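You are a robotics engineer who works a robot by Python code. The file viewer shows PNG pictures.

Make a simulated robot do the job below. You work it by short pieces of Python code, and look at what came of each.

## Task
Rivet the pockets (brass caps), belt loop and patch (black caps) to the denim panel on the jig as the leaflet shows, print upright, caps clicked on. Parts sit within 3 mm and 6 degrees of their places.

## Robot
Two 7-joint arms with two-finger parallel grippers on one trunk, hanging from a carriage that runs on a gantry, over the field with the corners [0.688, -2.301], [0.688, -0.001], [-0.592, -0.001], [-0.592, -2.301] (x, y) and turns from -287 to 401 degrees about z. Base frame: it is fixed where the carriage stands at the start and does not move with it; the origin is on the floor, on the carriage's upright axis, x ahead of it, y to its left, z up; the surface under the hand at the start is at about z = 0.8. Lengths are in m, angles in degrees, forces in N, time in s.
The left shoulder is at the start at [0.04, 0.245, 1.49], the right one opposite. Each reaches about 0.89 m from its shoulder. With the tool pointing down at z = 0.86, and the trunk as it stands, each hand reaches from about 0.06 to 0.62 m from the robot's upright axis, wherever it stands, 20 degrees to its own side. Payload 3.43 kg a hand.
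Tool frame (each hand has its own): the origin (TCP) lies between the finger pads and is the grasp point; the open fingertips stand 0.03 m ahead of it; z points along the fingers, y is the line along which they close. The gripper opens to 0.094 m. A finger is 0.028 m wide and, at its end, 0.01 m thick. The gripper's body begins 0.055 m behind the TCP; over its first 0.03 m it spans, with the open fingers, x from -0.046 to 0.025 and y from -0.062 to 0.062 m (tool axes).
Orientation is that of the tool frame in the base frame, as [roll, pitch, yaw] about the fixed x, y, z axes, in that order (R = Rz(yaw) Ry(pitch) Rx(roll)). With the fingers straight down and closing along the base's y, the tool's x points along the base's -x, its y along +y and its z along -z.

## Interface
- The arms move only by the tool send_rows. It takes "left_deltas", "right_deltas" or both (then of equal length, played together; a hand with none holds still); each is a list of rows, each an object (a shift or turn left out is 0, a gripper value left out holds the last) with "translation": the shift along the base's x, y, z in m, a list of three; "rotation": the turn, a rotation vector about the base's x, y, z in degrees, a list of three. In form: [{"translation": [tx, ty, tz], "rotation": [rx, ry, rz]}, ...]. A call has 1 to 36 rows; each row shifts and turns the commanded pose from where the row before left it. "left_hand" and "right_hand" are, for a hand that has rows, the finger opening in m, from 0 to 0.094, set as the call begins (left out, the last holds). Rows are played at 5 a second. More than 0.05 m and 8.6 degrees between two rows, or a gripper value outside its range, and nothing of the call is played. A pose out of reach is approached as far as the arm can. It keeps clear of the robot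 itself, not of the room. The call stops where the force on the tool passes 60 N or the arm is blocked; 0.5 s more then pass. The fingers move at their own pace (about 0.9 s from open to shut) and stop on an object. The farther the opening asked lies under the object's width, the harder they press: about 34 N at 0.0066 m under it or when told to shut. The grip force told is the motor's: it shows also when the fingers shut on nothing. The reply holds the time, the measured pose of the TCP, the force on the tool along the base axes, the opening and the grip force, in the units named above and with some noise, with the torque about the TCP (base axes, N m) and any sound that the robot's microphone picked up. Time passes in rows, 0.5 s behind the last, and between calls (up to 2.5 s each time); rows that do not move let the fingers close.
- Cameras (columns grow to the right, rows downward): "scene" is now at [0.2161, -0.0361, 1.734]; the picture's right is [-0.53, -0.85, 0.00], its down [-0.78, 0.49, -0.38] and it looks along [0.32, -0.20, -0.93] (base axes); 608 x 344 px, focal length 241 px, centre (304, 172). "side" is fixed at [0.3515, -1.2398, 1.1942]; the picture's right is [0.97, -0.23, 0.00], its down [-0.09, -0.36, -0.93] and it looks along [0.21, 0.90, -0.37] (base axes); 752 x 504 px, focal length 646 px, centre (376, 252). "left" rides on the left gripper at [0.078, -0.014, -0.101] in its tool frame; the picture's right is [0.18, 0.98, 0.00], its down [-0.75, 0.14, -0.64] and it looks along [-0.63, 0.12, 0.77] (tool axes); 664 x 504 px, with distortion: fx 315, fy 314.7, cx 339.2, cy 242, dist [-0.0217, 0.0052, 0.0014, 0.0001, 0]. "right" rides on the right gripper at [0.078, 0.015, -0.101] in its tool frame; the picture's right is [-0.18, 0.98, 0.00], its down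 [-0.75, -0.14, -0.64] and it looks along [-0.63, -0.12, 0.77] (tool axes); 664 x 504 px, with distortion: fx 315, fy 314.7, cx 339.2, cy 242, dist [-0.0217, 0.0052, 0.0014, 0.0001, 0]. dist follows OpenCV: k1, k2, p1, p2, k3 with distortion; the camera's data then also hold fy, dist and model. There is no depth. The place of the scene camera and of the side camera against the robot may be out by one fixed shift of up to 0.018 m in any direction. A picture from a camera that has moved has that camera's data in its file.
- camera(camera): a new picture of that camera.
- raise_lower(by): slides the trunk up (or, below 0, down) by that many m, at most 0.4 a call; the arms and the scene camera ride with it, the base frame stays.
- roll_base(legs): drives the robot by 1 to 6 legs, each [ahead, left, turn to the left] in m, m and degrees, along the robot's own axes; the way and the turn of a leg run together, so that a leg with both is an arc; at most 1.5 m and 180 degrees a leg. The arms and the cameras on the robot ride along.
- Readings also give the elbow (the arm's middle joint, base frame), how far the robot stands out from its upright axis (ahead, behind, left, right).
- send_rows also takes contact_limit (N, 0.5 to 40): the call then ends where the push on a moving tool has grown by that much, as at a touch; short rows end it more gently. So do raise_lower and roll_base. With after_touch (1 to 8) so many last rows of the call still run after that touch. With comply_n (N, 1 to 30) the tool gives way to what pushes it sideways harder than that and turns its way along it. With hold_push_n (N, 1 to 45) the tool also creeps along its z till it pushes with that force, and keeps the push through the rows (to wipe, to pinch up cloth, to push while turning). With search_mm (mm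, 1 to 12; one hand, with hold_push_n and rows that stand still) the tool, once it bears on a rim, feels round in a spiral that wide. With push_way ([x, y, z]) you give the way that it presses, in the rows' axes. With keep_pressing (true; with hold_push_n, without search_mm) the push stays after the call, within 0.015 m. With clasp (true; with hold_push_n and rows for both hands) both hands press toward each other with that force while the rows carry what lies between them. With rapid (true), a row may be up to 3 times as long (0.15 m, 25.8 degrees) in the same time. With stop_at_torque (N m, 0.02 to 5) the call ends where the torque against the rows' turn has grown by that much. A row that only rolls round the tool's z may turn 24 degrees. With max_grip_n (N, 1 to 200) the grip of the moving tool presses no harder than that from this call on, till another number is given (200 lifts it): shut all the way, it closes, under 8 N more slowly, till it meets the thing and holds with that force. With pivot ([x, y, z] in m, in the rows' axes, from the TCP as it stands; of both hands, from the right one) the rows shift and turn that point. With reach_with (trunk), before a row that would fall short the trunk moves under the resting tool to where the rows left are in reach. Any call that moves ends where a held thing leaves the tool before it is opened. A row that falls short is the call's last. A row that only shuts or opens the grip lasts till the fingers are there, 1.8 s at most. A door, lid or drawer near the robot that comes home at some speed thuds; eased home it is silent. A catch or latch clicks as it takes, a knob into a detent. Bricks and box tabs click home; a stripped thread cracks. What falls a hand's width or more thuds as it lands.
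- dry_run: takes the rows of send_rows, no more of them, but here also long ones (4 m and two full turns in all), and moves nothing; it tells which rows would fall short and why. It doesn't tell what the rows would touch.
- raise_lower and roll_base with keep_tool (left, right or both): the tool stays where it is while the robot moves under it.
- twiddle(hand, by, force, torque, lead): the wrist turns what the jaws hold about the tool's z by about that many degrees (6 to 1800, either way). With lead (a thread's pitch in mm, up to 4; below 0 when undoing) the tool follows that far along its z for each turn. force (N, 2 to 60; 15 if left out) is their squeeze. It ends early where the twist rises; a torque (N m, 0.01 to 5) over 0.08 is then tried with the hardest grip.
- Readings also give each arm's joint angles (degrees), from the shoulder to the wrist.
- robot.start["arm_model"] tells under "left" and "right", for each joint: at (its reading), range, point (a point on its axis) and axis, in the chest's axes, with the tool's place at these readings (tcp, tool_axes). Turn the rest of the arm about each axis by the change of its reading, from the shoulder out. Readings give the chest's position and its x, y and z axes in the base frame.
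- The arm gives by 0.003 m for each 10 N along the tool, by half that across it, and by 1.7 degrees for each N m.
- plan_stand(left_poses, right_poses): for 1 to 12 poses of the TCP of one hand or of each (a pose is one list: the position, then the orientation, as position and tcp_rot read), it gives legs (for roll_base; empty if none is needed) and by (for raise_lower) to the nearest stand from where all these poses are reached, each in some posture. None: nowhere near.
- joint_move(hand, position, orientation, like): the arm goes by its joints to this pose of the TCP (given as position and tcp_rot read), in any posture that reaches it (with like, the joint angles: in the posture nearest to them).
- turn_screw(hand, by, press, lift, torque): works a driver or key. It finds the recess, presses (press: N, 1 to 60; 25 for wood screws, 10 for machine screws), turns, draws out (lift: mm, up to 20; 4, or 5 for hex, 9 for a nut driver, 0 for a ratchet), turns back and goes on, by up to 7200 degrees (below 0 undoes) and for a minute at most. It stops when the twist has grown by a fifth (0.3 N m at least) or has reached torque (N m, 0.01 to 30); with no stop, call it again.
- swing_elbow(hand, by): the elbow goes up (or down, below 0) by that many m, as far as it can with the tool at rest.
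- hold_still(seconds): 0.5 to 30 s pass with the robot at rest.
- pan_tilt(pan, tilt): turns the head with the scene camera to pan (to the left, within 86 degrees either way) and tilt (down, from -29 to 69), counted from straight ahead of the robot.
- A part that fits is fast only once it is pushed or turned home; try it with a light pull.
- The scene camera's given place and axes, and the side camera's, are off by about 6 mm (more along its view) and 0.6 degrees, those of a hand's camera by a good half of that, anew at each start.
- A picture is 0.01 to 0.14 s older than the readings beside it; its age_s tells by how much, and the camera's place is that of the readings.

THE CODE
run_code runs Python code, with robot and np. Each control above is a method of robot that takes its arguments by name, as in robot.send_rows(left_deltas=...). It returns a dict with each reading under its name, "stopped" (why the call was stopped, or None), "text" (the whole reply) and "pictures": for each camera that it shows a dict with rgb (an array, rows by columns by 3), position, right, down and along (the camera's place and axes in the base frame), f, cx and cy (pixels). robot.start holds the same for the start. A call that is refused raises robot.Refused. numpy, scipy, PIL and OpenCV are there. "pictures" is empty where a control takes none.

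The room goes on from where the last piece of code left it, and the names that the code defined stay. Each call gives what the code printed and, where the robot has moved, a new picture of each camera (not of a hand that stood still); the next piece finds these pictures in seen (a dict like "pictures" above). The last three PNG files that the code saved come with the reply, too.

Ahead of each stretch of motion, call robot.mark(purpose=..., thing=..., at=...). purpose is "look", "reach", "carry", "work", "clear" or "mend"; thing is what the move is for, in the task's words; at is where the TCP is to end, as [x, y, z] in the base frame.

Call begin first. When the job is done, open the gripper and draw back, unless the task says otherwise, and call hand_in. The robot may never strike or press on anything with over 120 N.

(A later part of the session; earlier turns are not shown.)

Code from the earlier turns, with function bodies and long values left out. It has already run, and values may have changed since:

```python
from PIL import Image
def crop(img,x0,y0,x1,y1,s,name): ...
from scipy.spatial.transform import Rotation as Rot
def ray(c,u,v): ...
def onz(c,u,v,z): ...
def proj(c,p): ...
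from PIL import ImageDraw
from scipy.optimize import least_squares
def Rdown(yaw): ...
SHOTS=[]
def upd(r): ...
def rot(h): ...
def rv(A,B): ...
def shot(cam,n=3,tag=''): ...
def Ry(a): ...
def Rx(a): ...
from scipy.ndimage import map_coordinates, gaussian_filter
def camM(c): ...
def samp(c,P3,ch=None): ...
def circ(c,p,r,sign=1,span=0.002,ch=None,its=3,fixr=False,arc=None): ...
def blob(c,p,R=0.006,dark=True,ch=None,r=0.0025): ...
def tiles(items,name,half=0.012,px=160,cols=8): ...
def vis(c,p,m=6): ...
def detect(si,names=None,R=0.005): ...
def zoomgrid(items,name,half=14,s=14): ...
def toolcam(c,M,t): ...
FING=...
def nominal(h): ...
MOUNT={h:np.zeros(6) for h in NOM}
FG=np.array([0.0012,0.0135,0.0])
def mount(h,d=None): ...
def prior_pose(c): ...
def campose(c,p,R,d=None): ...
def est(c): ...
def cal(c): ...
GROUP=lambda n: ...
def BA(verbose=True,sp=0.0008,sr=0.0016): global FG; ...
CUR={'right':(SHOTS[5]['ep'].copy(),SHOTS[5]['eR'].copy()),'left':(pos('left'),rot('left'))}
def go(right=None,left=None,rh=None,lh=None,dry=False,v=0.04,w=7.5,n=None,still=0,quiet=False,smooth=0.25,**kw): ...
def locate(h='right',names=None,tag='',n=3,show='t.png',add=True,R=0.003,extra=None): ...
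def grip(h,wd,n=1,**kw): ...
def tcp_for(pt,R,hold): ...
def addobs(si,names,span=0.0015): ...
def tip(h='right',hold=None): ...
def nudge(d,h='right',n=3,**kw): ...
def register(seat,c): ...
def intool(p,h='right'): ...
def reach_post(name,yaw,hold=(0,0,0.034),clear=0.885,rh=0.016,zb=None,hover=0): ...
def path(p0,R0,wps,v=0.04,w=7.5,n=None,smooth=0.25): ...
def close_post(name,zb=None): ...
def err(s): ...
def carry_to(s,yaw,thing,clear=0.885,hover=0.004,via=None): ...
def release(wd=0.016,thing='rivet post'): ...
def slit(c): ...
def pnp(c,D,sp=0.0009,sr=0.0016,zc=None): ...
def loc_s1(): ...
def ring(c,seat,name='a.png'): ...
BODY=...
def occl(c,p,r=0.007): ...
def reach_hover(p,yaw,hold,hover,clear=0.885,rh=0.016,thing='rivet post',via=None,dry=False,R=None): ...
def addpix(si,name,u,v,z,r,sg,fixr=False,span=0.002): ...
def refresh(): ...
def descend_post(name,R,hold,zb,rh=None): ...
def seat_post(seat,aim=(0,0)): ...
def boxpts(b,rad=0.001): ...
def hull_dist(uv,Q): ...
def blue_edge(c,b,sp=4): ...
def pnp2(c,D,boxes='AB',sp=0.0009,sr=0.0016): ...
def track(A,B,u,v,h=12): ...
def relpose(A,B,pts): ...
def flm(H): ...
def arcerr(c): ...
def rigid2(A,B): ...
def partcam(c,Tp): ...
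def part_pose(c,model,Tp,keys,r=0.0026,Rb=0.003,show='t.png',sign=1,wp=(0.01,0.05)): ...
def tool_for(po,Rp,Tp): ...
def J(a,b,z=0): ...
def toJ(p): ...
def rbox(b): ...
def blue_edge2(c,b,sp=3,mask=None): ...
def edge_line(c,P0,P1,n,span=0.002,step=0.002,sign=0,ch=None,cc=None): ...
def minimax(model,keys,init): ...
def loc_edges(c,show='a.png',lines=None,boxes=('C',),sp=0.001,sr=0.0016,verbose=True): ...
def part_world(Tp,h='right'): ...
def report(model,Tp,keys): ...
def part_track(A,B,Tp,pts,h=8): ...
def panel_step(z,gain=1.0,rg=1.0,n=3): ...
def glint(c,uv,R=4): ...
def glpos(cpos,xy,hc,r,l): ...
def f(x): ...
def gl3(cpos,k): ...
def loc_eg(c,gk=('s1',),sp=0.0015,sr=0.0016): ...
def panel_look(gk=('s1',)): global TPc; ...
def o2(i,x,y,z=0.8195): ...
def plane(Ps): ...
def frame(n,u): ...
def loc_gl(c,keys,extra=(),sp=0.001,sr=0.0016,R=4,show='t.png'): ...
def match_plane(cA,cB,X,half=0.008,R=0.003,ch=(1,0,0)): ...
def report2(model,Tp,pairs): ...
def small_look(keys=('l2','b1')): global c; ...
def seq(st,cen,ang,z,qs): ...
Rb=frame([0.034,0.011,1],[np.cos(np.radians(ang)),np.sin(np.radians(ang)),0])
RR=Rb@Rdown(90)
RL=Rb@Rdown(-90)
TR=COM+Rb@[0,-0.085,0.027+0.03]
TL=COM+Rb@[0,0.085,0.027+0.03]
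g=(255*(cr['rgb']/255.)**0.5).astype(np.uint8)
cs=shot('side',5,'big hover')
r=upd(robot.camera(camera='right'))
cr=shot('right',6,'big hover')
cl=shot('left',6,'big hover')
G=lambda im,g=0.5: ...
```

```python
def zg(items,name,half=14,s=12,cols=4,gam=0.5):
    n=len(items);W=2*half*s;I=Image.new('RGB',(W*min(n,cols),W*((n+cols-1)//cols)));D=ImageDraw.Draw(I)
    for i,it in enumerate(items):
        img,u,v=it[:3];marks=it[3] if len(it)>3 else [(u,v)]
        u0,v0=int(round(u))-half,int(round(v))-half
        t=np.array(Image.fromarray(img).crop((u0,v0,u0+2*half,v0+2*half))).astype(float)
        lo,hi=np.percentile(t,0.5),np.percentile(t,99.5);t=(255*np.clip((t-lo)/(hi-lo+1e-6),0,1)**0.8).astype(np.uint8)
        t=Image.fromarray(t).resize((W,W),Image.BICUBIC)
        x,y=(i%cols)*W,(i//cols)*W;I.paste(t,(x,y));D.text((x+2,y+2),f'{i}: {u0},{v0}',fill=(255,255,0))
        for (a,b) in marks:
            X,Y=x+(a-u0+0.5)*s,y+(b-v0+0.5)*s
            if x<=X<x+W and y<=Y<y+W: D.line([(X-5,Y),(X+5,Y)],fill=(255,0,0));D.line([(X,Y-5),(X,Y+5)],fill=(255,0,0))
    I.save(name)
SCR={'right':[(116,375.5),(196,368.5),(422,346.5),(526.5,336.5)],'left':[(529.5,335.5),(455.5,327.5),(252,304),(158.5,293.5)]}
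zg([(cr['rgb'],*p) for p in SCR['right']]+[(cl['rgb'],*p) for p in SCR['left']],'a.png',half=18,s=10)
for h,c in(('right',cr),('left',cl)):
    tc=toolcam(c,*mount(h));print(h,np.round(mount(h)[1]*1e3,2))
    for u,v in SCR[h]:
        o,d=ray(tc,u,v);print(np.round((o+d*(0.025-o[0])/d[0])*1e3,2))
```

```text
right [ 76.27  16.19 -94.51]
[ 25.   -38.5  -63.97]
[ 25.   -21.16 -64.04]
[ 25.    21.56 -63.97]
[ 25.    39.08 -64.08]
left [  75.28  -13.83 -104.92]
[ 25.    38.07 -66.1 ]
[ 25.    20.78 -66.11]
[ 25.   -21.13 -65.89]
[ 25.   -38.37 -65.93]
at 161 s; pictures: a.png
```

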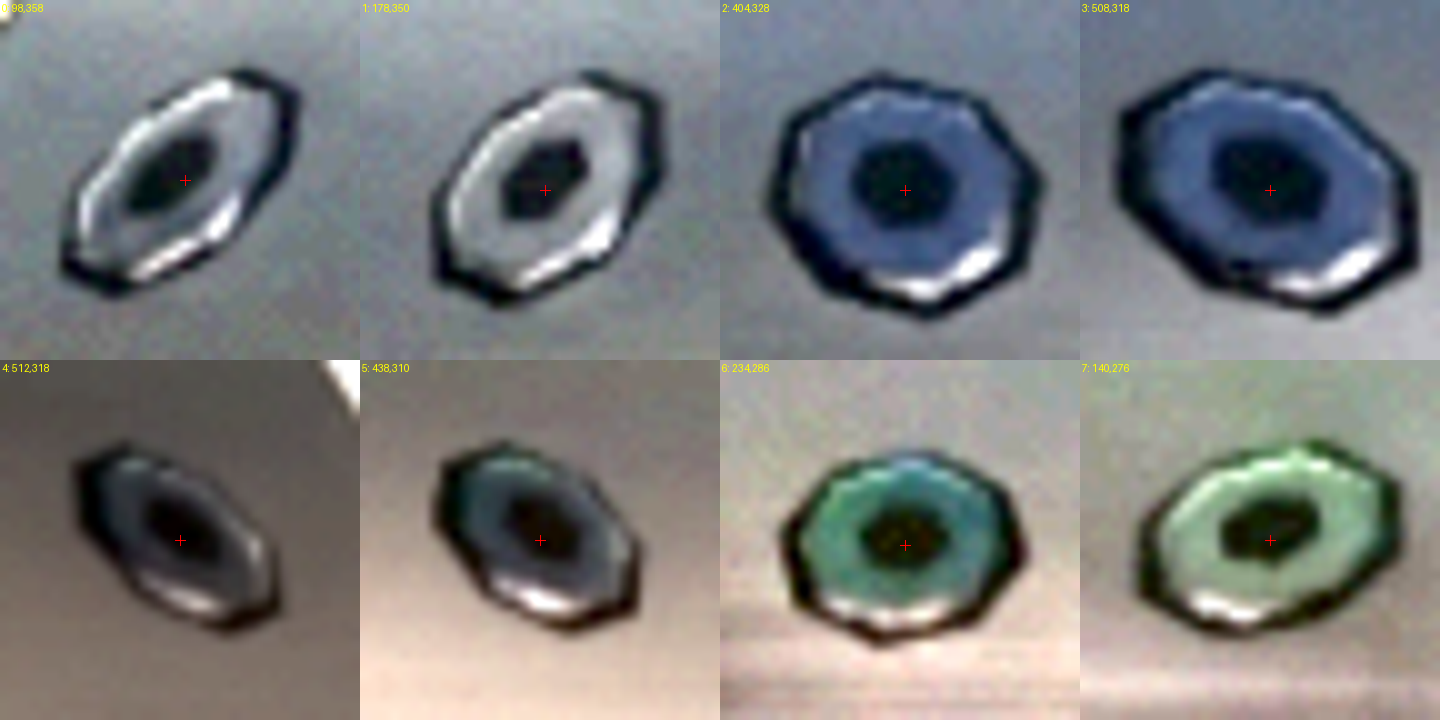

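```python
def cent(c,u,v,R=7):
    g=c['rgb'].astype(float).mean(2);g=gaussian_filter(g,0.6)
    from scipy.ndimage import label
    u0,v0=int(round(u)),int(round(v));W=g[v0-R:v0+R+1,u0-R:u0+R+1];lo=W[R-1:R+2,R-1:R+2].mean();hi=np.percentile(W,75)
    m=W<(lo+hi)/2;L,_=label(m);m=L==L[R,R];from scipy.ndimage import binary_dilation
    m=binary_dilation(m);w=np.clip((hi-W)/(hi-lo),0,1)*m;w[w<0.25]=0;Y,X=np.mgrid[-R:R+1,-R:R+1];return u0+(X*w).sum()/w.sum(),v0+(Y*w).sum()/w.sum()
SCR={'right':[(114.6,375),(196,367.6),(422,346),(526.5,335.7)],'left':[(529.7,334.7),(455.5,326.5),(251.8,303.2),(158.5,292.3)]}
for h,c in(('right',cr),('left',cl)):
    SCR[h]=[cent(c,*p,R=6) for p in SCR[h]];print(np.round(SCR[h],2).tolist())
clo=[s for s in SHOTS if s['cam']=='left' and s['tag']=='after drive'][0]
tl=toolcam(cl,*mount('left'))
its=[]
for c in(clo,cl):
    for sy in(1,-1):
        for sx in(1,-1):
            if c is cl and sx<0: continue
            uv=proj(tl,[sx*0.014,sy*(c['w']/2+0.00082),0.02973])[0];its.append((c['rgb'],*uv));print(c['w'],sx,sy,uv)
cro=[s for s in SHOTS if s['cam']=='right' and s['tag']=='after drive'][0];tr=toolcam(cr,*mount('right'))
for sy in(-1,1):
    for sx in(1,-1):
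        uv=proj(tr,[sx*0.014,sy*(cro['w']/2+0.00082),0.02973])[0];its.append((cro['rgb'],*uv))
zg(its,'a.png',half=12,s=14)
```

```text
[[114.3, 375.71], [195.67, 367.66], [421.87, 346.09], [526.52, 335.54]]
[[528.89, 334.97], [455.55, 326.44], [252.04, 303.19], [158.57, 292.44]]
0.0939 1 1 [440.13526893 176.12311548]
0.0939 -1 1 [419.88426485 222.65565648]
0.0939 1 -1 [235.04731961 140.52351269]
0.0939 -1 -1 [236.10223481 194.53231255]
0.0073 1 1 [351.32652628 160.47557756]
0.0073 1 -1 [332.12451248 157.13930697]
at 161 s; pictures: a.png
```

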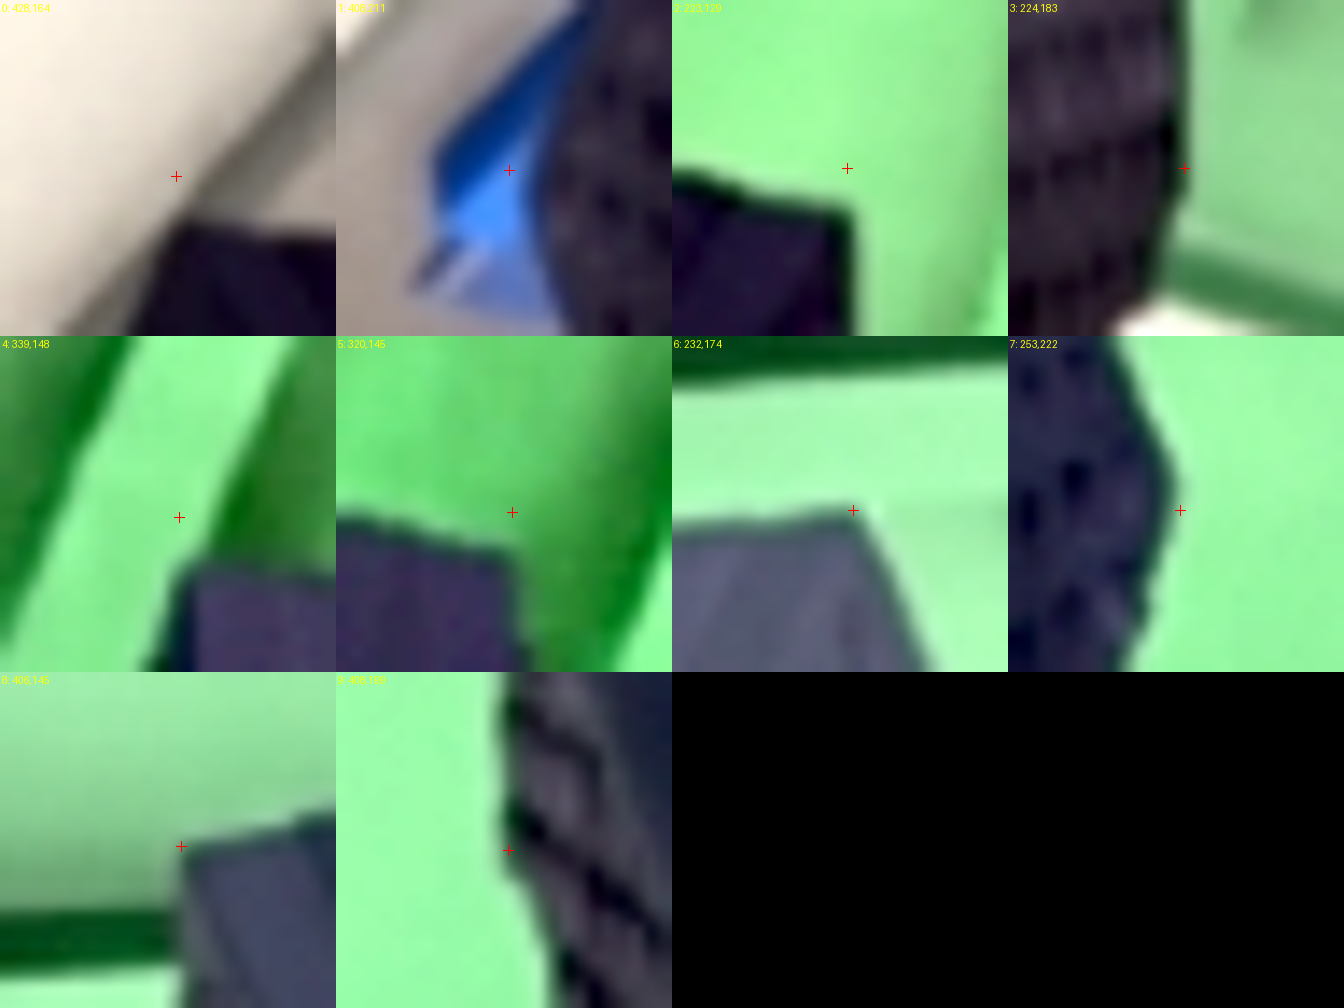

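```python
tr=toolcam(cr,*mount('right'))
def onx(tc,u,v,x): o,d=ray(tc,u,v);return o+d*(x-o[0])/d[0]
for xs in(0.024,0.025,0.0255,0.026):print(xs,np.round([onx(tr,u,v,xs)[1:]*1e3 for u,v in SCR['right']],2).tolist())
FING['left']=[(0.0939,1,1,440.1,179.3),(0.0939,1,-1,235.4,143.4),(0.0073,1,1,351.9,163.7),(0.0073,1,-1,332.1,159.9)]
def solveL(xs):
    S3_=np.array([onx(tr,u,v,xs) for u,v in SCR['right']]);S3_[:,1]*=-1;S3_[:,1]-=S3_[:,1].mean()*0
    # the screws are the same part on both hands: use the right one's places, in the same order by y
    S3_=np.array([onx(tr,u,v,xs) for u,v in SCR['right']])[::-1]
    X=np.vstack([S3_,[[sx*0.014,sy*(w/2+0.00082),0.02973] for w,sx,sy,u,v in FING['left']]]);U=np.vstack([SCR['left'],[f[3:] for f in FING['left']]])
    s=least_squares(lambda d:np.r_[((proj(toolcam(cl,*mount('left',d*1e-3)),X)-U)/0.25).ravel(),d[:3]/5,d[3:]/8],np.zeros(6)+0.01,method='lm')
    print(xs,np.round(s.x,2),np.round(s.fun[:-6]*0.25,2),np.round(np.sqrt(np.diag(np.linalg.inv(s.jac.T@s.jac))),2));return s.x*1e-3
for xs in(0.024,0.025,0.026): d=solveL(xs)
print(MOUNT['left']*1e3)
```

```text
0.024 [[-39.95, -63.39], [-22.02, -63.26], [21.66, -63.29], [39.61, -63.31]]
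0.025 [[-38.88, -63.99], [-21.29, -63.86], [21.55, -63.89], [39.17, -63.9]]
0.0255 [[-38.34, -64.28], [-20.93, -64.16], [21.5, -64.19], [38.94, -64.2]]
0.026 [[-37.8, -64.58], [-20.56, -64.46], [21.45, -64.49], [38.72, -64.5]]
0.024 [ 0.39  0.28 -2.58  2.32 10.68 -2.92] [-0.12 -0.31 -0.03 -0.    0.21 -0.05 -0.26  0.26  0.2   0.26 -0.05 -0.28
 -0.15 -0.11  0.46  0.28] [0.07 0.1  0.05 0.73 1.01 0.78]
0.025 [ 0.59  1.39 -2.45  1.9   3.59 -2.76] [ 0.16 -0.04 -0.23  0.12 -0.01 -0.19  0.14  0.08  0.35  0.07 -0.27 -0.08
 -0.39 -0.17  0.19  0.25] [0.07 0.09 0.05 0.72 0.99 0.78]
0.026 [ 0.78  2.48 -2.32  1.54 -3.35 -2.56] [ 0.44  0.21 -0.42  0.24 -0.23 -0.32  0.53 -0.1   0.51 -0.11 -0.49  0.12
 -0.62 -0.23 -0.08  0.23] [0.07 0.09 0.05 0.71 0.98 0.78]
[-0.42199232  1.3486538  -3.54259345  2.03058767  4.79534026  0.67817169]
at 161 s; pictures: none, as the robot has not moved
```

```python
MOUNT['left']=solveL(0.0248)
cs=shot('side',8,'big hover2')
PX={'cr':{'t2':(451.7,174.5),'h2':(430.6,195.5),'v2':(246.5,205),'pa':(373.2,138.5),'pb':(442.7,121.5),'pc':(457.5,245),'la':(522.5,189.3),'lb':(521.3,217),'r1':(556,242.5),'r2':(541.5,242),'q1':(181.3,289),'q2':(192.5,289)},
'cl':{'t1':(226,190),'h1':(244.5,208.5),'v1':(414,216),'r1':(119,236),'r2':(133,237),'q1':(473,297),'q2':(466.5,295),'u1':(174.5,168),'u2':(207.5,175.5),'w1':(480,190),'w2':(469,186.5)},
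'cs':{'t1':(379.3,354),'h1':(392.2,356.5),'v1':(468.5,338.7),'t2':(437.8,419.5),'h2':(442.3,410.2),'v2':(538.7,396),'pa':(481.3,440),'pb':(448.3,451.5),'pc':(406,393.8),'la':(378,429.5),'lb':(370.3,415.3),'r1':(331,406.5),'r2':(338.5,406),'q1':(559,355),'q2':(552.5,355.8)}}
CC={'cr':cr,'cl':cl,'cs':cs}
for k,nm in zip(PX,'abc'): zg([(CC[k]['rgb'],*p) for p in PX[k].values()],nm+'.png',half=10,s=14,cols=5);print(k,list(enumerate(PX[k])))
```

```text
0.0248 [ 0.56  1.17 -2.48  1.98  5.   -2.8 ] [ 0.11 -0.1  -0.19  0.1   0.03 -0.16  0.06  0.12  0.32  0.11 -0.23 -0.12
 -0.34 -0.16  0.24  0.25] [0.07 0.09 0.05 0.73 1.   0.78]
cr [(0, 't2'), (1, 'h2'), (2, 'v2'), (3, 'pa'), (4, 'pb'), (5, 'pc'), (6, 'la'), (7, 'lb'), (8, 'r1'), (9, 'r2'), (10, 'q1'), (11, 'q2')]
cl [(0, 't1'), (1, 'h1'), (2, 'v1'), (3, 'r1'), (4, 'r2'), (5, 'q1'), (6, 'q2'), (7, 'u1'), (8, 'u2'), (9, 'w1'), (10, 'w2')]
cs [(0, 't1'), (1, 'h1'), (2, 'v1'), (3, 't2'), (4, 'h2'), (5, 'v2'), (6, 'pa'), (7, 'pb'), (8, 'pc'), (9, 'la'), (10, 'lb'), (11, 'r1'), (12, 'r2'), (13, 'q1'), (14, 'q2')]
at 161 s; pictures: a.png, b.png, c.png
```

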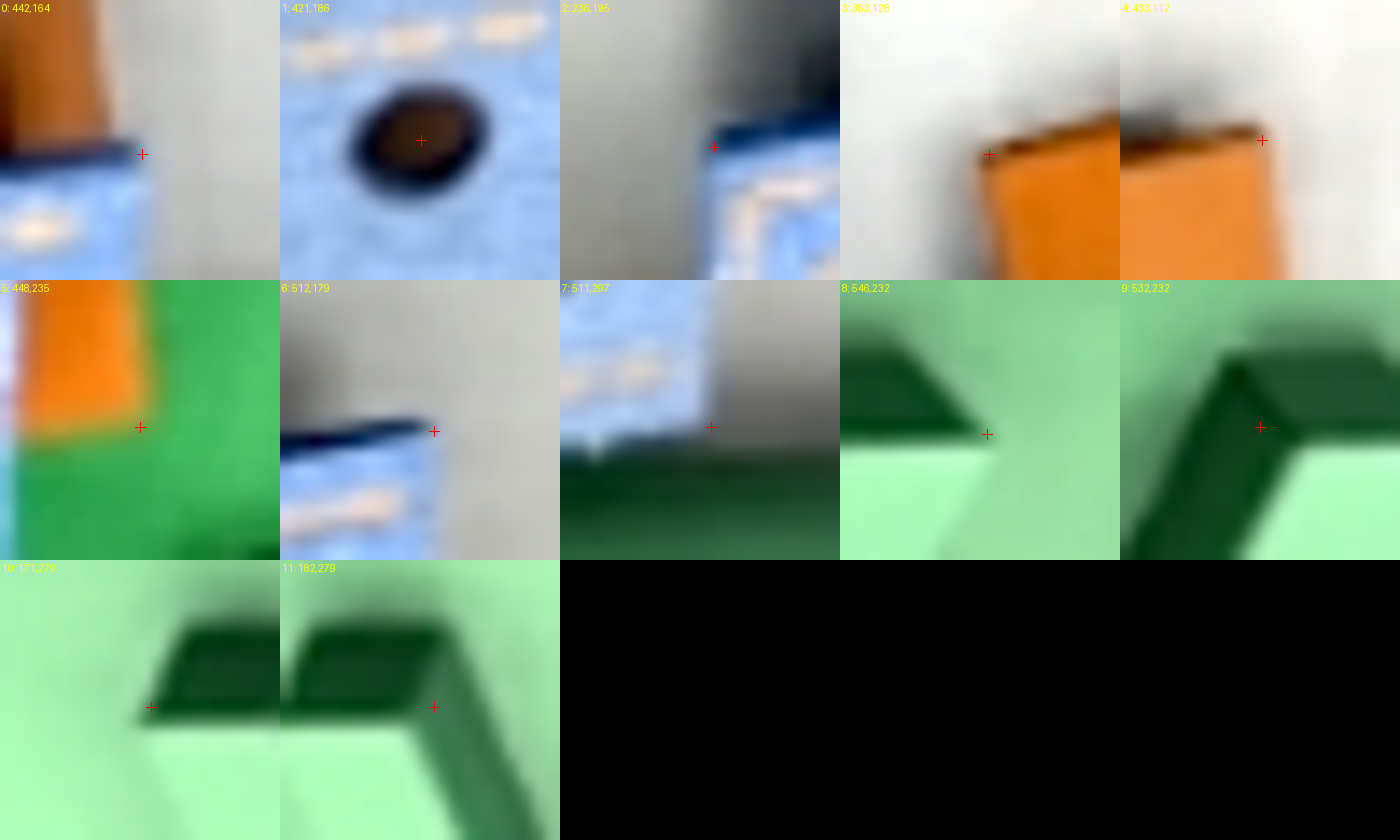

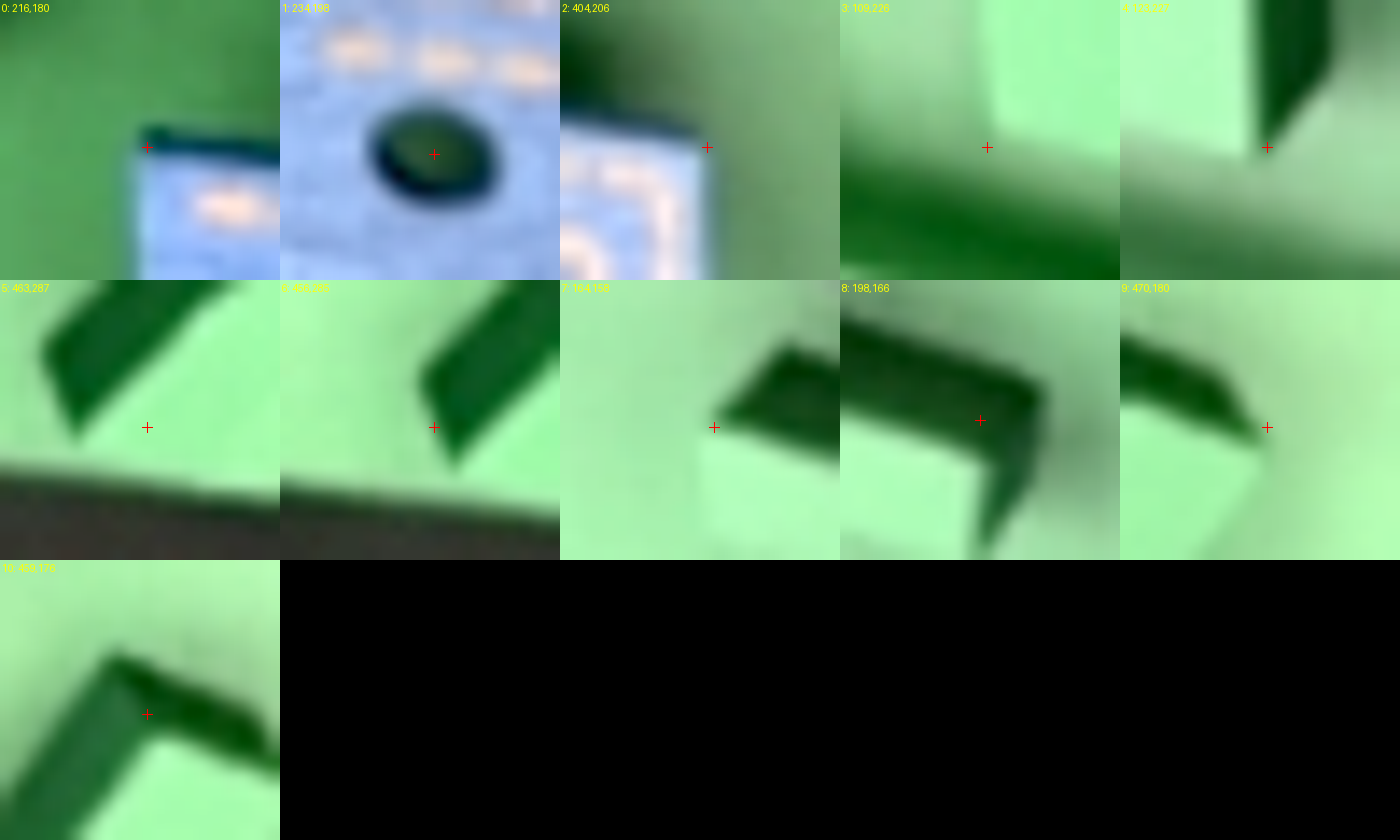

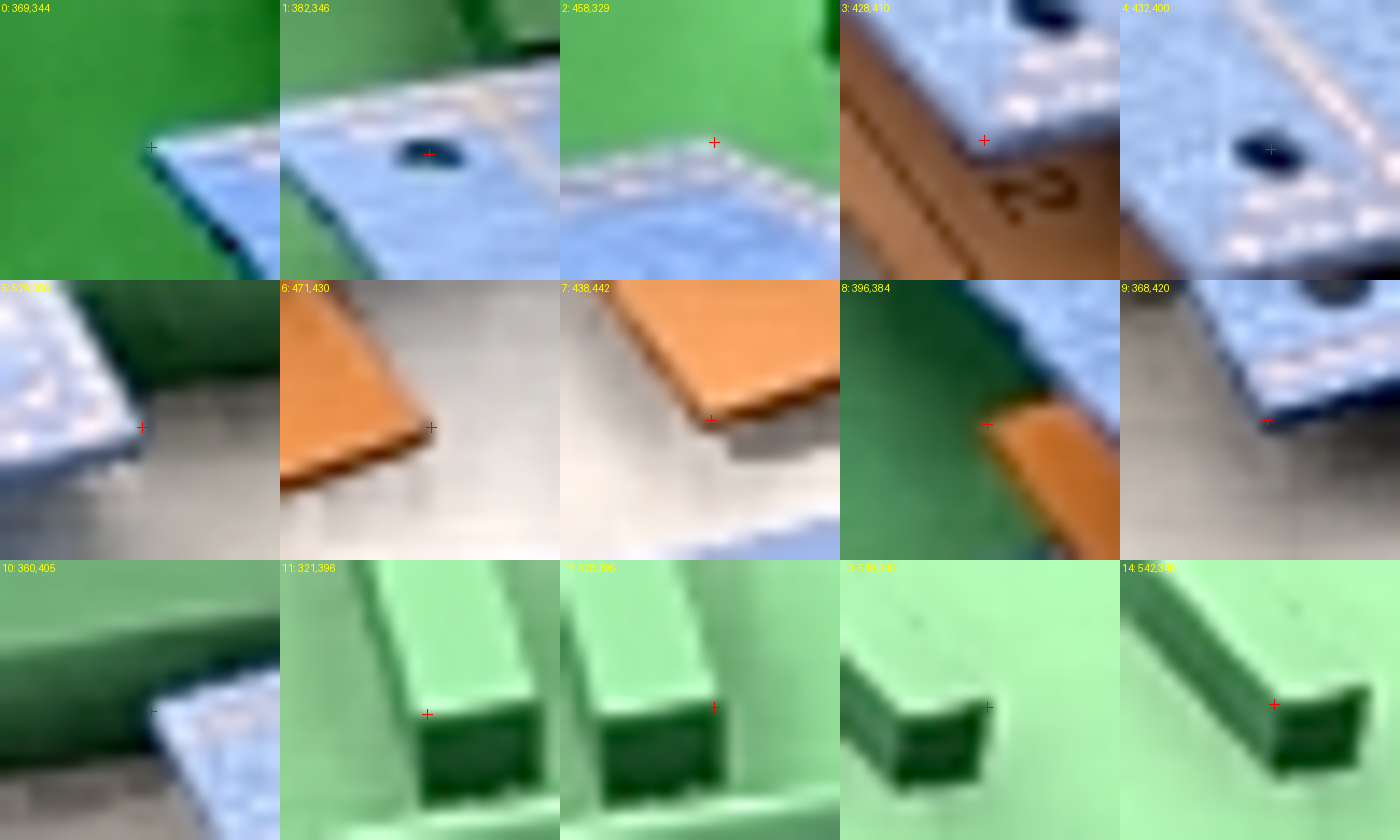

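```python
PX={'cr':{'t2':(452.0,175.0),'h2':(430.45,195.55),'v2':(246.1,205.6),'pa':(373.0,139.1),'pb':(443.05,121.45),'pc':(458.6,244.7),'la':(522.9,189.45),'lb':(521.15,217.3),'r1':(556.5,243.05),'r2':(544.1,243.05),'q1':(180.1,290.35),'q2':(191.0,290.2)},
'cl':{'t1':(225.2,190.35),'h1':(244.5,208.85),'v1':(413.9,215.7),'r1':(119.55,235.0),'r2':(132.2,237.9),'q2':(468.0,298.2),'u1':(173.5,167.4),'u2':(207.9,178.35),'w1':(480.1,191.6),'w2':(469.35,187.85)},
'cs':{'t1':(379.0,353.8),'h1':(392.25,356.55),'v1':(468.5,338.5),'t2':(437.5,419.65),'h2':(442.25,410.55),'v2':(538.7,396.2),'pa':(481.3,439.65),'pb':(448.15,451.15),'pc':(406,393.6),'la':(378,429.1),'lb':(370.2,414.8),'r1':(330.85,406.55),'r2':(338.8,405.35),'q1':(559.35,354.3),'q2':(552.6,356.1),'u1':(351.0,365.5),'u2':(368.8,364.4),'w2':(477.1,327.8)}}
def movecam(c,x):
    o=dict(c);Rm=Rot.from_rotvec(x[3:]).as_matrix();o['position']=np.array(c['position'])+x[:3]
    for k in('right','down','along'):o[k]=Rm@np.array(c[k])
    return o
def bigmodel(sh):
    W,W2,L,hy,hx=sh
    return {'t1':np.array([-hx,W/2,0]),'t2':np.array([-hx,-W/2,0]),'h1':np.array([0,hy,0]),'h2':np.array([0,-hy,0]),'v1':np.array([L-hx,W2/2,0]),'v2':np.array([L-hx,-W2/2,0])}
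def bigBA(PX,CC,sh0=(132,132,112,55,11.5),fixsh=False):
    hands=[k for k in PX if k!='cs'];P0={k:prior_pose(CC[k]) for k in hands}
    stat=sorted({n for k in PX for n in PX[k] if n[0] not in 'thv'});X0={}
    for n in stat:
        k=[k for k in hands if n in PX[k]][0];X0[n]=onz(campose(CC[k],*P0[k]),*PX[k][n],0.811)
    def un(x):
        x=x*1e-3;cams={'cs':movecam(CC['cs'],x[:6])};ps={}
        for i,k in enumerate(hands):
            d=x[17+6*i:23+6*i];ps[k]=(P0[k][0]+d[:3],Rot.from_rotvec(d[3:]).as_matrix()@P0[k][1]);cams[k]=campose(CC[k],*ps[k])
        o=np.array([0.511,-0.708,0.8175])+x[6:9];Rp=Rot.from_rotvec(x[9:12]).as_matrix()@Rb;sh=np.array(sh0)*1e-3+x[12:17]
        X={n:o+Rp@p for n,p in bigmodel(sh).items()};j=17+6*len(hands)
        for i,n in enumerate(stat):X[n]=X0[n]+x[j+3*i:j+3*i+3]
        return cams,ps,o,Rp,sh,X
    def f(x):
        cams,ps,o,Rp,sh,X=un(x);e=[(proj(cams[k],X[n])[0]-uv)/(0.5 if (k=='cs' and n[0] in'uw') else 0.15 if n[0]=='h' else 0.3) for k in PX for n,uv in PX[k].items()]
        e+=[x[:3]/10,x[3:6]/10,[x[15]/0.1],x[12:17]/(0.05 if fixsh else 5)]+[np.r_[x[17+6*i:20+6*i]/1.0,x[20+6*i:23+6*i]/2.5] for i in range(len(hands))]
        zr=[X[n][2] for n in stat if n[0] in'rquw'];e+=[(np.array(zr)-np.mean(zr))/0.0002,[(np.mean(zr)-0.811)/0.001]]
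        return np.concatenate(e)
    s=least_squares(f,np.zeros(17+6*len(hands)+3*len(stat))+0.01,method='lm');cams,ps,o,Rp,sh,X=un(s.x)
    print('side',np.round(s.x[:6],1),'shape',np.round(sh*1e3,2),'cost',round(s.cost,1))
    for i,k in enumerate(hands):print(k,np.round(s.x[17+6*i:23+6*i],2))
    for k in PX:print(k,{n:np.round(proj(cams[k],X[n])[0]-uv,1).tolist() for n,uv in PX[k].items()})
    print({n:np.round(p,4).tolist() for n,p in X.items()});print('normal',np.round(Rp[:,2],4),'ang',np.degrees(np.arctan2(Rp[1,0],Rp[0,0])))
    C=np.linalg.inv(s.jac.T@s.jac)
    for k in hands:
        def g(x):
            cams,ps,o,Rp,sh,X=un(x);return Rp.T@(ps[k][0]+ps[k][1]@[0,0,0.030]-o)*1e3
        Jg=np.array([(g(s.x+1e-3*e)-g(s.x))/1e-3 for e in np.eye(len(s.x))]).T
        print(k,'tip in pocket frame',np.round(g(s.x),2),'sd',np.round(np.sqrt(np.diag(Jg@C@Jg.T)),2),'rot',np.round(rv(Rp@Rdown(90 if CC[k]['cam']=='right' else -90),ps[k][1]),2))
    return cams,ps,o,Rp,sh,X
CC={'cr':cr,'cl':cl,'cs':cs}
cams,ps,BO,BR,BSH,BX=bigBA(PX,CC)
```

```text
side [-8.6 -4.5 -4.5 -3.1  2.  -0.5] shape [132.12 132.1  114.16  55.02  10.98] cost 21.5
cr [0.23 0.69 0.23 0.49 0.88 1.74]
cl [-0.15 -0.65 -0.05  1.86 -3.4  -1.8 ]
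cr {'t2': [-0.1, 0.0], 'h2': [0.0, 0.1], 'v2': [-0.1, 0.0], 'pa': [0.0, 0.0], 'pb': [-0.1, -0.1], 'pc': [-0.1, -0.2], 'la': [-0.1, -0.1], 'lb': [-0.1, -0.1], 'r1': [-0.1, -0.0], 'r2': [0.3, 0.3], 'q1': [-0.0, 0.2], 'q2': [0.1, -0.2]}
cl {'t1': [-0.3, -0.1], 'h1': [-0.0, -0.1], 'v1': [0.1, 0.3], 'r1': [0.1, -0.0], 'r2': [0.2, 0.1], 'q2': [-0.0, -0.1], 'u1': [0.1, -0.1], 'u2': [0.0, 0.1], 'w1': [0.0, -0.0], 'w2': [0.0, 0.2]}
cs {'t1': [0.1, -0.2], 'h1': [0.2, 0.2], 'v1': [-0.2, -0.2], 't2': [0.3, -0.4], 'h2': [0.0, 0.1], 'v2': [-0.2, 0.4], 'pa': [0.0, 0.0], 'pb': [-0.2, -0.2], 'pc': [-0.1, -0.3], 'la': [-0.1, -0.2], 'lb': [-0.1, -0.2], 'r1': [-0.2, 0.2], 'r2': [0.1, 0.2], 'q1': [0.0, 0.4], 'q2': [0.3, -0.4], 'u1': [-0.3, 0.6], 'u2': [-0.4, -0.4], 'w2': [-0.7, -0.9]}
{'t1': [0.4874, -0.6469, 0.8206], 't2': [0.5117, -0.7768, 0.8234], 'h1': [0.5002, -0.6558, 0.8202], 'h2': [0.5205, -0.7639, 0.8225], 'v1': [0.5995, -0.6262, 0.8135], 'v2': [0.6237, -0.756, 0.8162], 'la': [0.4593, -0.7586, 0.8084], 'lb': [0.4559, -0.7409, 0.8125], 'pa': [0.5513, -0.7881, 0.8019], 'pb': [0.515, -0.798, 0.8036], 'pc': [0.4953, -0.7267, 0.821], 'q1': [0.6874, -0.6803, 0.8109], 'q2': [0.6792, -0.6806, 0.8109], 'r1': [0.4215, -0.7174, 0.811], 'r2': [0.4297, -0.7171, 0.8108], 'u1': [0.455, -0.6494, 0.811], 'u2': [0.4748, -0.6495, 0.8108], 'w1': [0.6282, -0.5972, 0.8109], 'w2': [0.621, -0.5976, 0.8107]}
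normal [0.0581 0.0319 0.9978] ang 10.507041127538557
cr tip in pocket frame [ 48.27 -78.18  25.  ] sd [0.18 0.41 0.64] rot [ 1.49 -1.18 -0.29]
cl tip in pocket frame [48.55 91.9  25.74] sd [0.19 0.43 0.58] rot [ 1.22 -1.48 -0.44]
at 161 s; pictures: none, as the robot has not moved
```

```python
CUR['right']=ps['cr'];CUR['left']=ps['cl']
SIDE=cams['cs'];STAT={n:p for n,p in BX.items() if n[0] not in 'thv'}
RR=BR@Rdown(90);RL=BR@Rdown(-90)
def tgt_big(sg,depth,gap): return BO+BR@[0.052,sg*(0.066+0.014+gap),0.030-depth]
TR=tgt_big(-1,0.0022,0.0032);TL=tgt_big(1,0.0022,0.0032)
n_=BR[:,2]
r=go(right=[(TR+n_*0.012,RR),(TR,RR)],left=[(TL+n_*0.012,RL),(TL,RL)],rh=0.008,lh=0.008,v=0.008,max_grip_n=200)
cr2=shot('right',6,'big down');cl2=shot('left',6,'big down');cs2=shot('side',6,'big down')
crop(cs2['rgb'],350,300,570,470,6,'a.png')
```

```text
right t 162.9 p [0.5763, -0.7831, 0.8474] rot [176.5, -1.1, -79.3] F [-0.3, 1.1, 0.9] w 0.0088 g 0.1 q [36.2, 37.6, -85.7, 85.9, -56.0, -35.9, 41.2]
   read-cmd [-2.  -1.8 -0.1] [ 0.11 -0.09  0.12] elbow [0.5436, -1.0248, 1.256]
left t 162.9 p [0.5476, -0.6185, 0.8447] rot [-176.6, 1.4, 100.6] F [0.7, -0.6, 0.9] w 0.0073 g 0.1 q [5.8, -4.1, -40.8, 68.4, -16.5, -76.9, -38.4]
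   read-cmd [-0.1 -0.8  0.6] [-0.17 -0.25  0.02] elbow [0.2603, -0.4508, 1.1552]
at 163 s; pictures: scene, right, left, side, a.png
```

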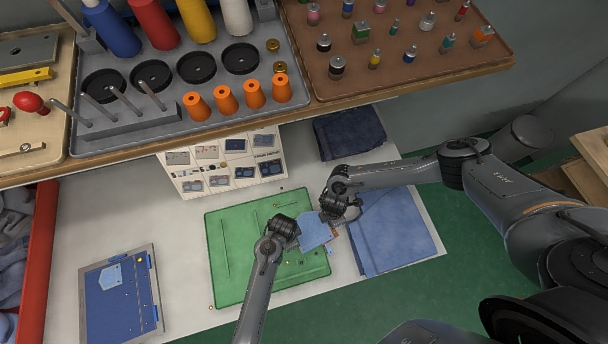

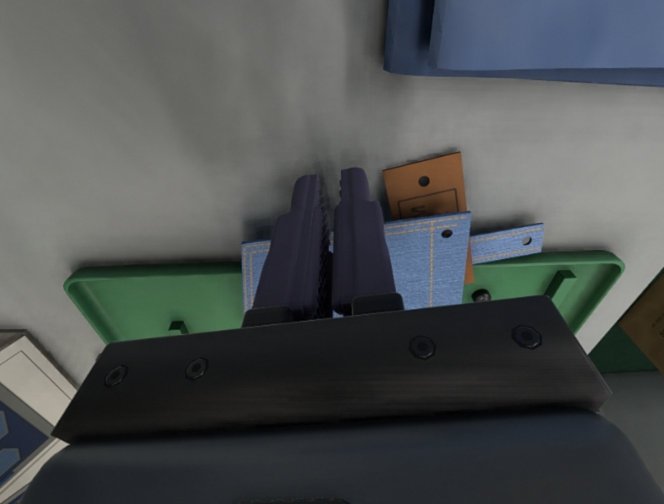

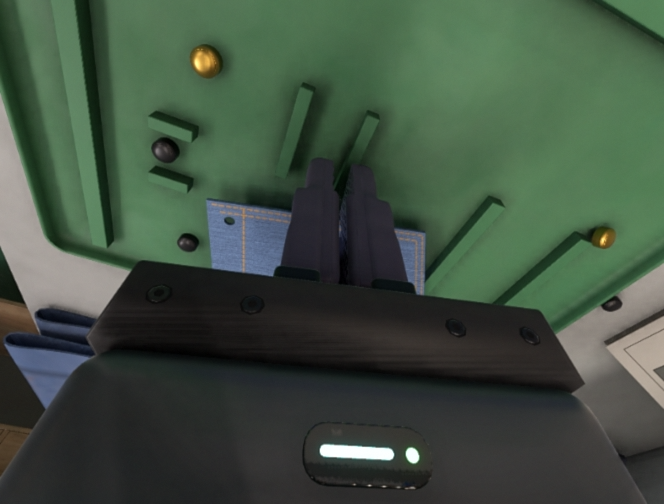

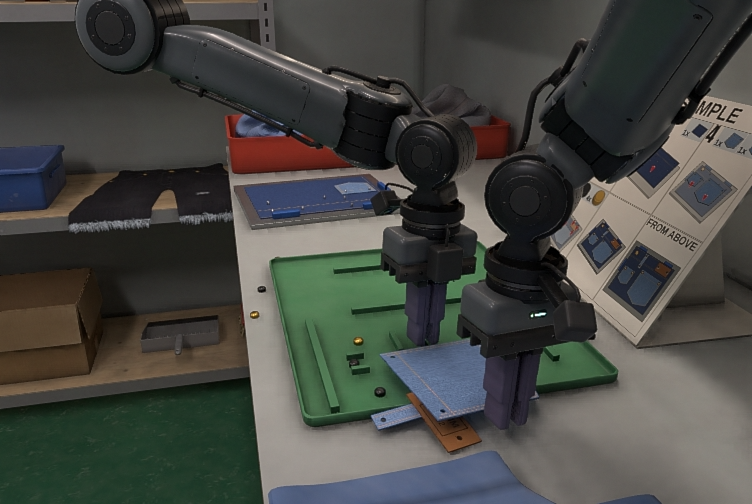

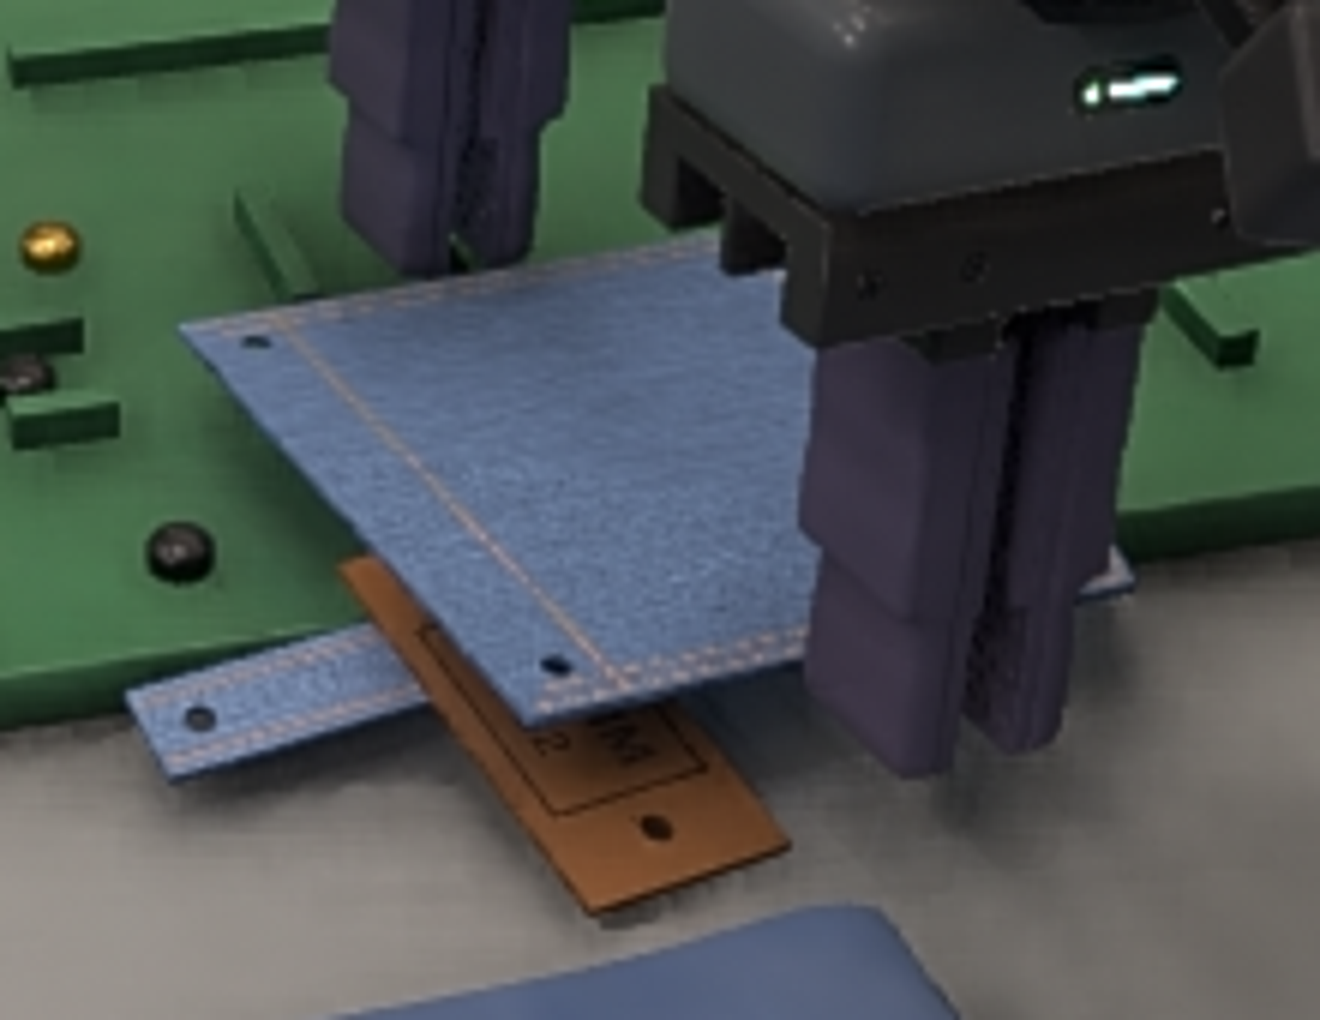

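```python
def transfer(cA,uvA,X,n,cB,h=6,R=8):
    """find the pixel in cB of the point X (seen at uvA in cA), warping over the plane with normal n"""
    uvB=proj(cB,X)[0];Y_,X_=np.mgrid[-h:h+1,-h:h+1].astype(float)
    # local affine map B->A over the plane
    def toA(u,v):
        o,d=ray(cB,u,v);return proj(cA,o+d*((X-o)@n)/(d@n))[0]
    a0=toA(*uvB);Jx=toA(uvB[0]+1,uvB[1])-a0;Jy=toA(uvB[0],uvB[1]+1)-a0
    UA=uvA[0]+Jx[0]*X_+Jy[0]*Y_;VA=uvA[1]+Jx[1]*X_+Jy[1]*Y_
    A=cA['rgb'].astype(np.float32);B=cB['rgb'].astype(np.float32)
    nz=lambda I:(I-I.mean((0,1)))/(I-I.mean((0,1))).std()
    T=nz(np.stack([map_coordinates(A[...,k],[VA,UA],order=1) for k in range(3)],-1))
    def f(d,o=1): return (nz(np.stack([map_coordinates(B[...,k],[Y_+uvB[1]+d[1]-20,X_+uvB[0]+d[0]-20],order=o,mode='nearest') for k in range(3)],-1))-T).ravel()
    b=min(((f([20+i,20+j])**2).mean(),i,j) for i in range(-R,R+1) for j in range(-R,R+1))
    s=least_squares(f,[20.+b[1],20.+b[2]],diff_step=5e-3);return uvB+s.x-20,float(np.std(s.fun))
its=[]
for k,k2,c2_ in(('cr','cr2',cr2),('cl','cl2',cl2)):
    CC[k2]=c2_;PX[k2]={};cb=cal(c2_)
    for n,uv in PX[k].items():
        if not vis(cb,BX[n],10) or occl(c2_,BX[n],0.003):continue
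        q,e=transfer(cams[k],uv,BX[n],BR[:,2],cb);print(k2,n,np.round(q,2),round(e,2));its.append((c2_['rgb'],*q))
        if e<0.45:PX[k2][n]=tuple(q)
zg(its,'a.png',half=10,s=10,cols=7)
cams,ps,BO,BR,BSH,BX=bigBA(PX,CC,sh0=(132,132,114,55,11),fixsh=True)
```

```text
cr2 t2 [469.54 212.21] 0.39
cr2 h2 [446.44 233.19] 0.09
cr2 v2 [241.15 243.46] 0.18
cr2 pa [382.29 170.51] 0.21
cr2 pb [460.41 152.25] 0.17
cr2 pc [473.82 281.85] 0.31
cr2 la [543.6 223.4] 0.18
cr2 lb [541.17 251.77] 0.24
cr2 r1 [576.57 277.35] 0.17
cr2 r2 [563.75 277.48] 0.17
cl2 t1 [205.61 199.4 ] 0.14
cl2 h1 [228.76 220.52] 0.12
cl2 v1 [425.49 232.27] 0.11
cl2 u1 [147.34 171.47] 0.11
cl2 u2 [187.5  184.49] 0.19
cl2 w1 [504.43 206.73] 0.13
cl2 w2 [492.05 201.75] 0.23
side [-8.  -4.8 -4.9 -2.7  2.5 -0.3] shape [132.   132.01 114.01  55.    10.92] cost 37.7
cr [ 0.43  0.33 -0.    0.01  1.1   1.68]
cl [ 0.06 -1.21 -0.33  1.55 -3.29 -1.53]
cr2 [ 0.25  1.37  0.25  0.6  -1.33  1.07]
cl2 [-0.67 -0.44  0.39  0.39 -0.83 -1.97]
cr {'t2': [-0.2, 0.1], 'h2': [0.0, 0.1], 'v2': [0.0, 0.0], 'pa': [-0.1, -0.2], 'pb': [0.1, -0.2], 'pc': [-0.1, -0.2], 'la': [-0.1, 0.0], 'lb': [0.0, -0.2], 'r1': [-0.1, 0.0], 'r2': [0.3, 0.3], 'q1': [0.0, 0.2], 'q2': [0.1, -0.2]}
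cl {'t1': [-0.3, -0.0], 'h1': [-0.1, -0.1], 'v1': [0.1, 0.3], 'r1': [0.0, -0.1], 'r2': [0.2, 0.1], 'q2': [-0.1, -0.1], 'u1': [0.1, 0.0], 'u2': [0.1, 0.0], 'w1': [-0.0, 0.1], 'w2': [0.1, 0.0]}
cs {'t1': [0.1, -0.2], 'h1': [0.2, 0.1], 'v1': [-0.3, -0.2], 't2': [0.3, -0.4], 'h2': [0.0, 0.1], 'v2': [-0.2, 0.4], 'pa': [0.1, 0.1], 'pb': [-0.2, -0.2], 'pc': [-0.1, -0.2], 'la': [-0.1, -0.2], 'lb': [-0.1, -0.1], 'r1': [-0.2, 0.1], 'r2': [0.1, 0.3], 'q1': [0.1, 0.4], 'q2': [0.3, -0.4], 'u1': [-0.3, 0.7], 'u2': [-0.4, -0.3], 'w2': [-0.8, -0.9]}
cr2 {'t2': [1.1, -0.1], 'h2': [-0.3, -0.0], 'v2': [0.1, 0.1], 'pa': [0.1, 0.2], 'pb': [-0.2, 0.1], 'pc': [0.1, 0.1], 'la': [0.0, -0.2], 'lb': [-0.1, 0.1], 'r1': [-0.0, -0.1], 'r2': [0.0, 0.1]}
cl2 {'t1': [-0.2, 0.1], 'h1': [0.1, -0.0], 'v1': [-0.1, 0.1], 'u1': [0.0, -0.1], 'u2': [-0.1, 0.0], 'w1': [0.0, -0.1], 'w2': [0.0, 0.2]}
{'t1': [0.4877, -0.6474, 0.8206], 't2': [0.512, -0.7771, 0.8232], 'h1': [0.5005, -0.6562, 0.8201], 'h2': [0.5207, -0.7643, 0.8223], 'v1': [0.5996, -0.6266, 0.8133], 'v2': [0.6239, -0.7564, 0.816], 'la': [0.4596, -0.7589, 0.8083], 'lb': [0.4561, -0.7414, 0.8124], 'pa': [0.5515, -0.7886, 0.8017], 'pb': [0.5152, -0.7985, 0.8036], 'pc': [0.4956, -0.7272, 0.8208], 'q1': [0.6874, -0.6809, 0.8108], 'q2': [0.6793, -0.6811, 0.8107], 'r1': [0.4218, -0.7179, 0.8109], 'r2': [0.43, -0.7176, 0.8106], 'u1': [0.4553, -0.65, 0.8109], 'u2': [0.475, -0.6499, 0.8107], 'w1': [0.6283, -0.5978, 0.8107], 'w2': [0.621, -0.598, 0.8105]}
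normal [0.0587 0.0316 0.9978] ang 10.515006776412871
cr tip in pocket frame [ 48.23 -78.1   24.95] sd [0.12 0.15 0.26] rot [ 1.45 -1.2  -0.31]
cl tip in pocket frame [48.51 91.78 25.56] sd [0.14 0.16 0.26] rot [ 1.19 -1.51 -0.43]
cr2 tip in pocket frame [ 51.05 -83.27  -1.65] sd [0.09 0.16 0.22] rot [ 0.18 -0.29  0.22]
cl2 tip in pocket frame [51.34 83.1  -1.55] sd [0.11 0.15 0.21] rot [-0.11 -0.28 -0.03]
at 163 s; pictures: a.png
```

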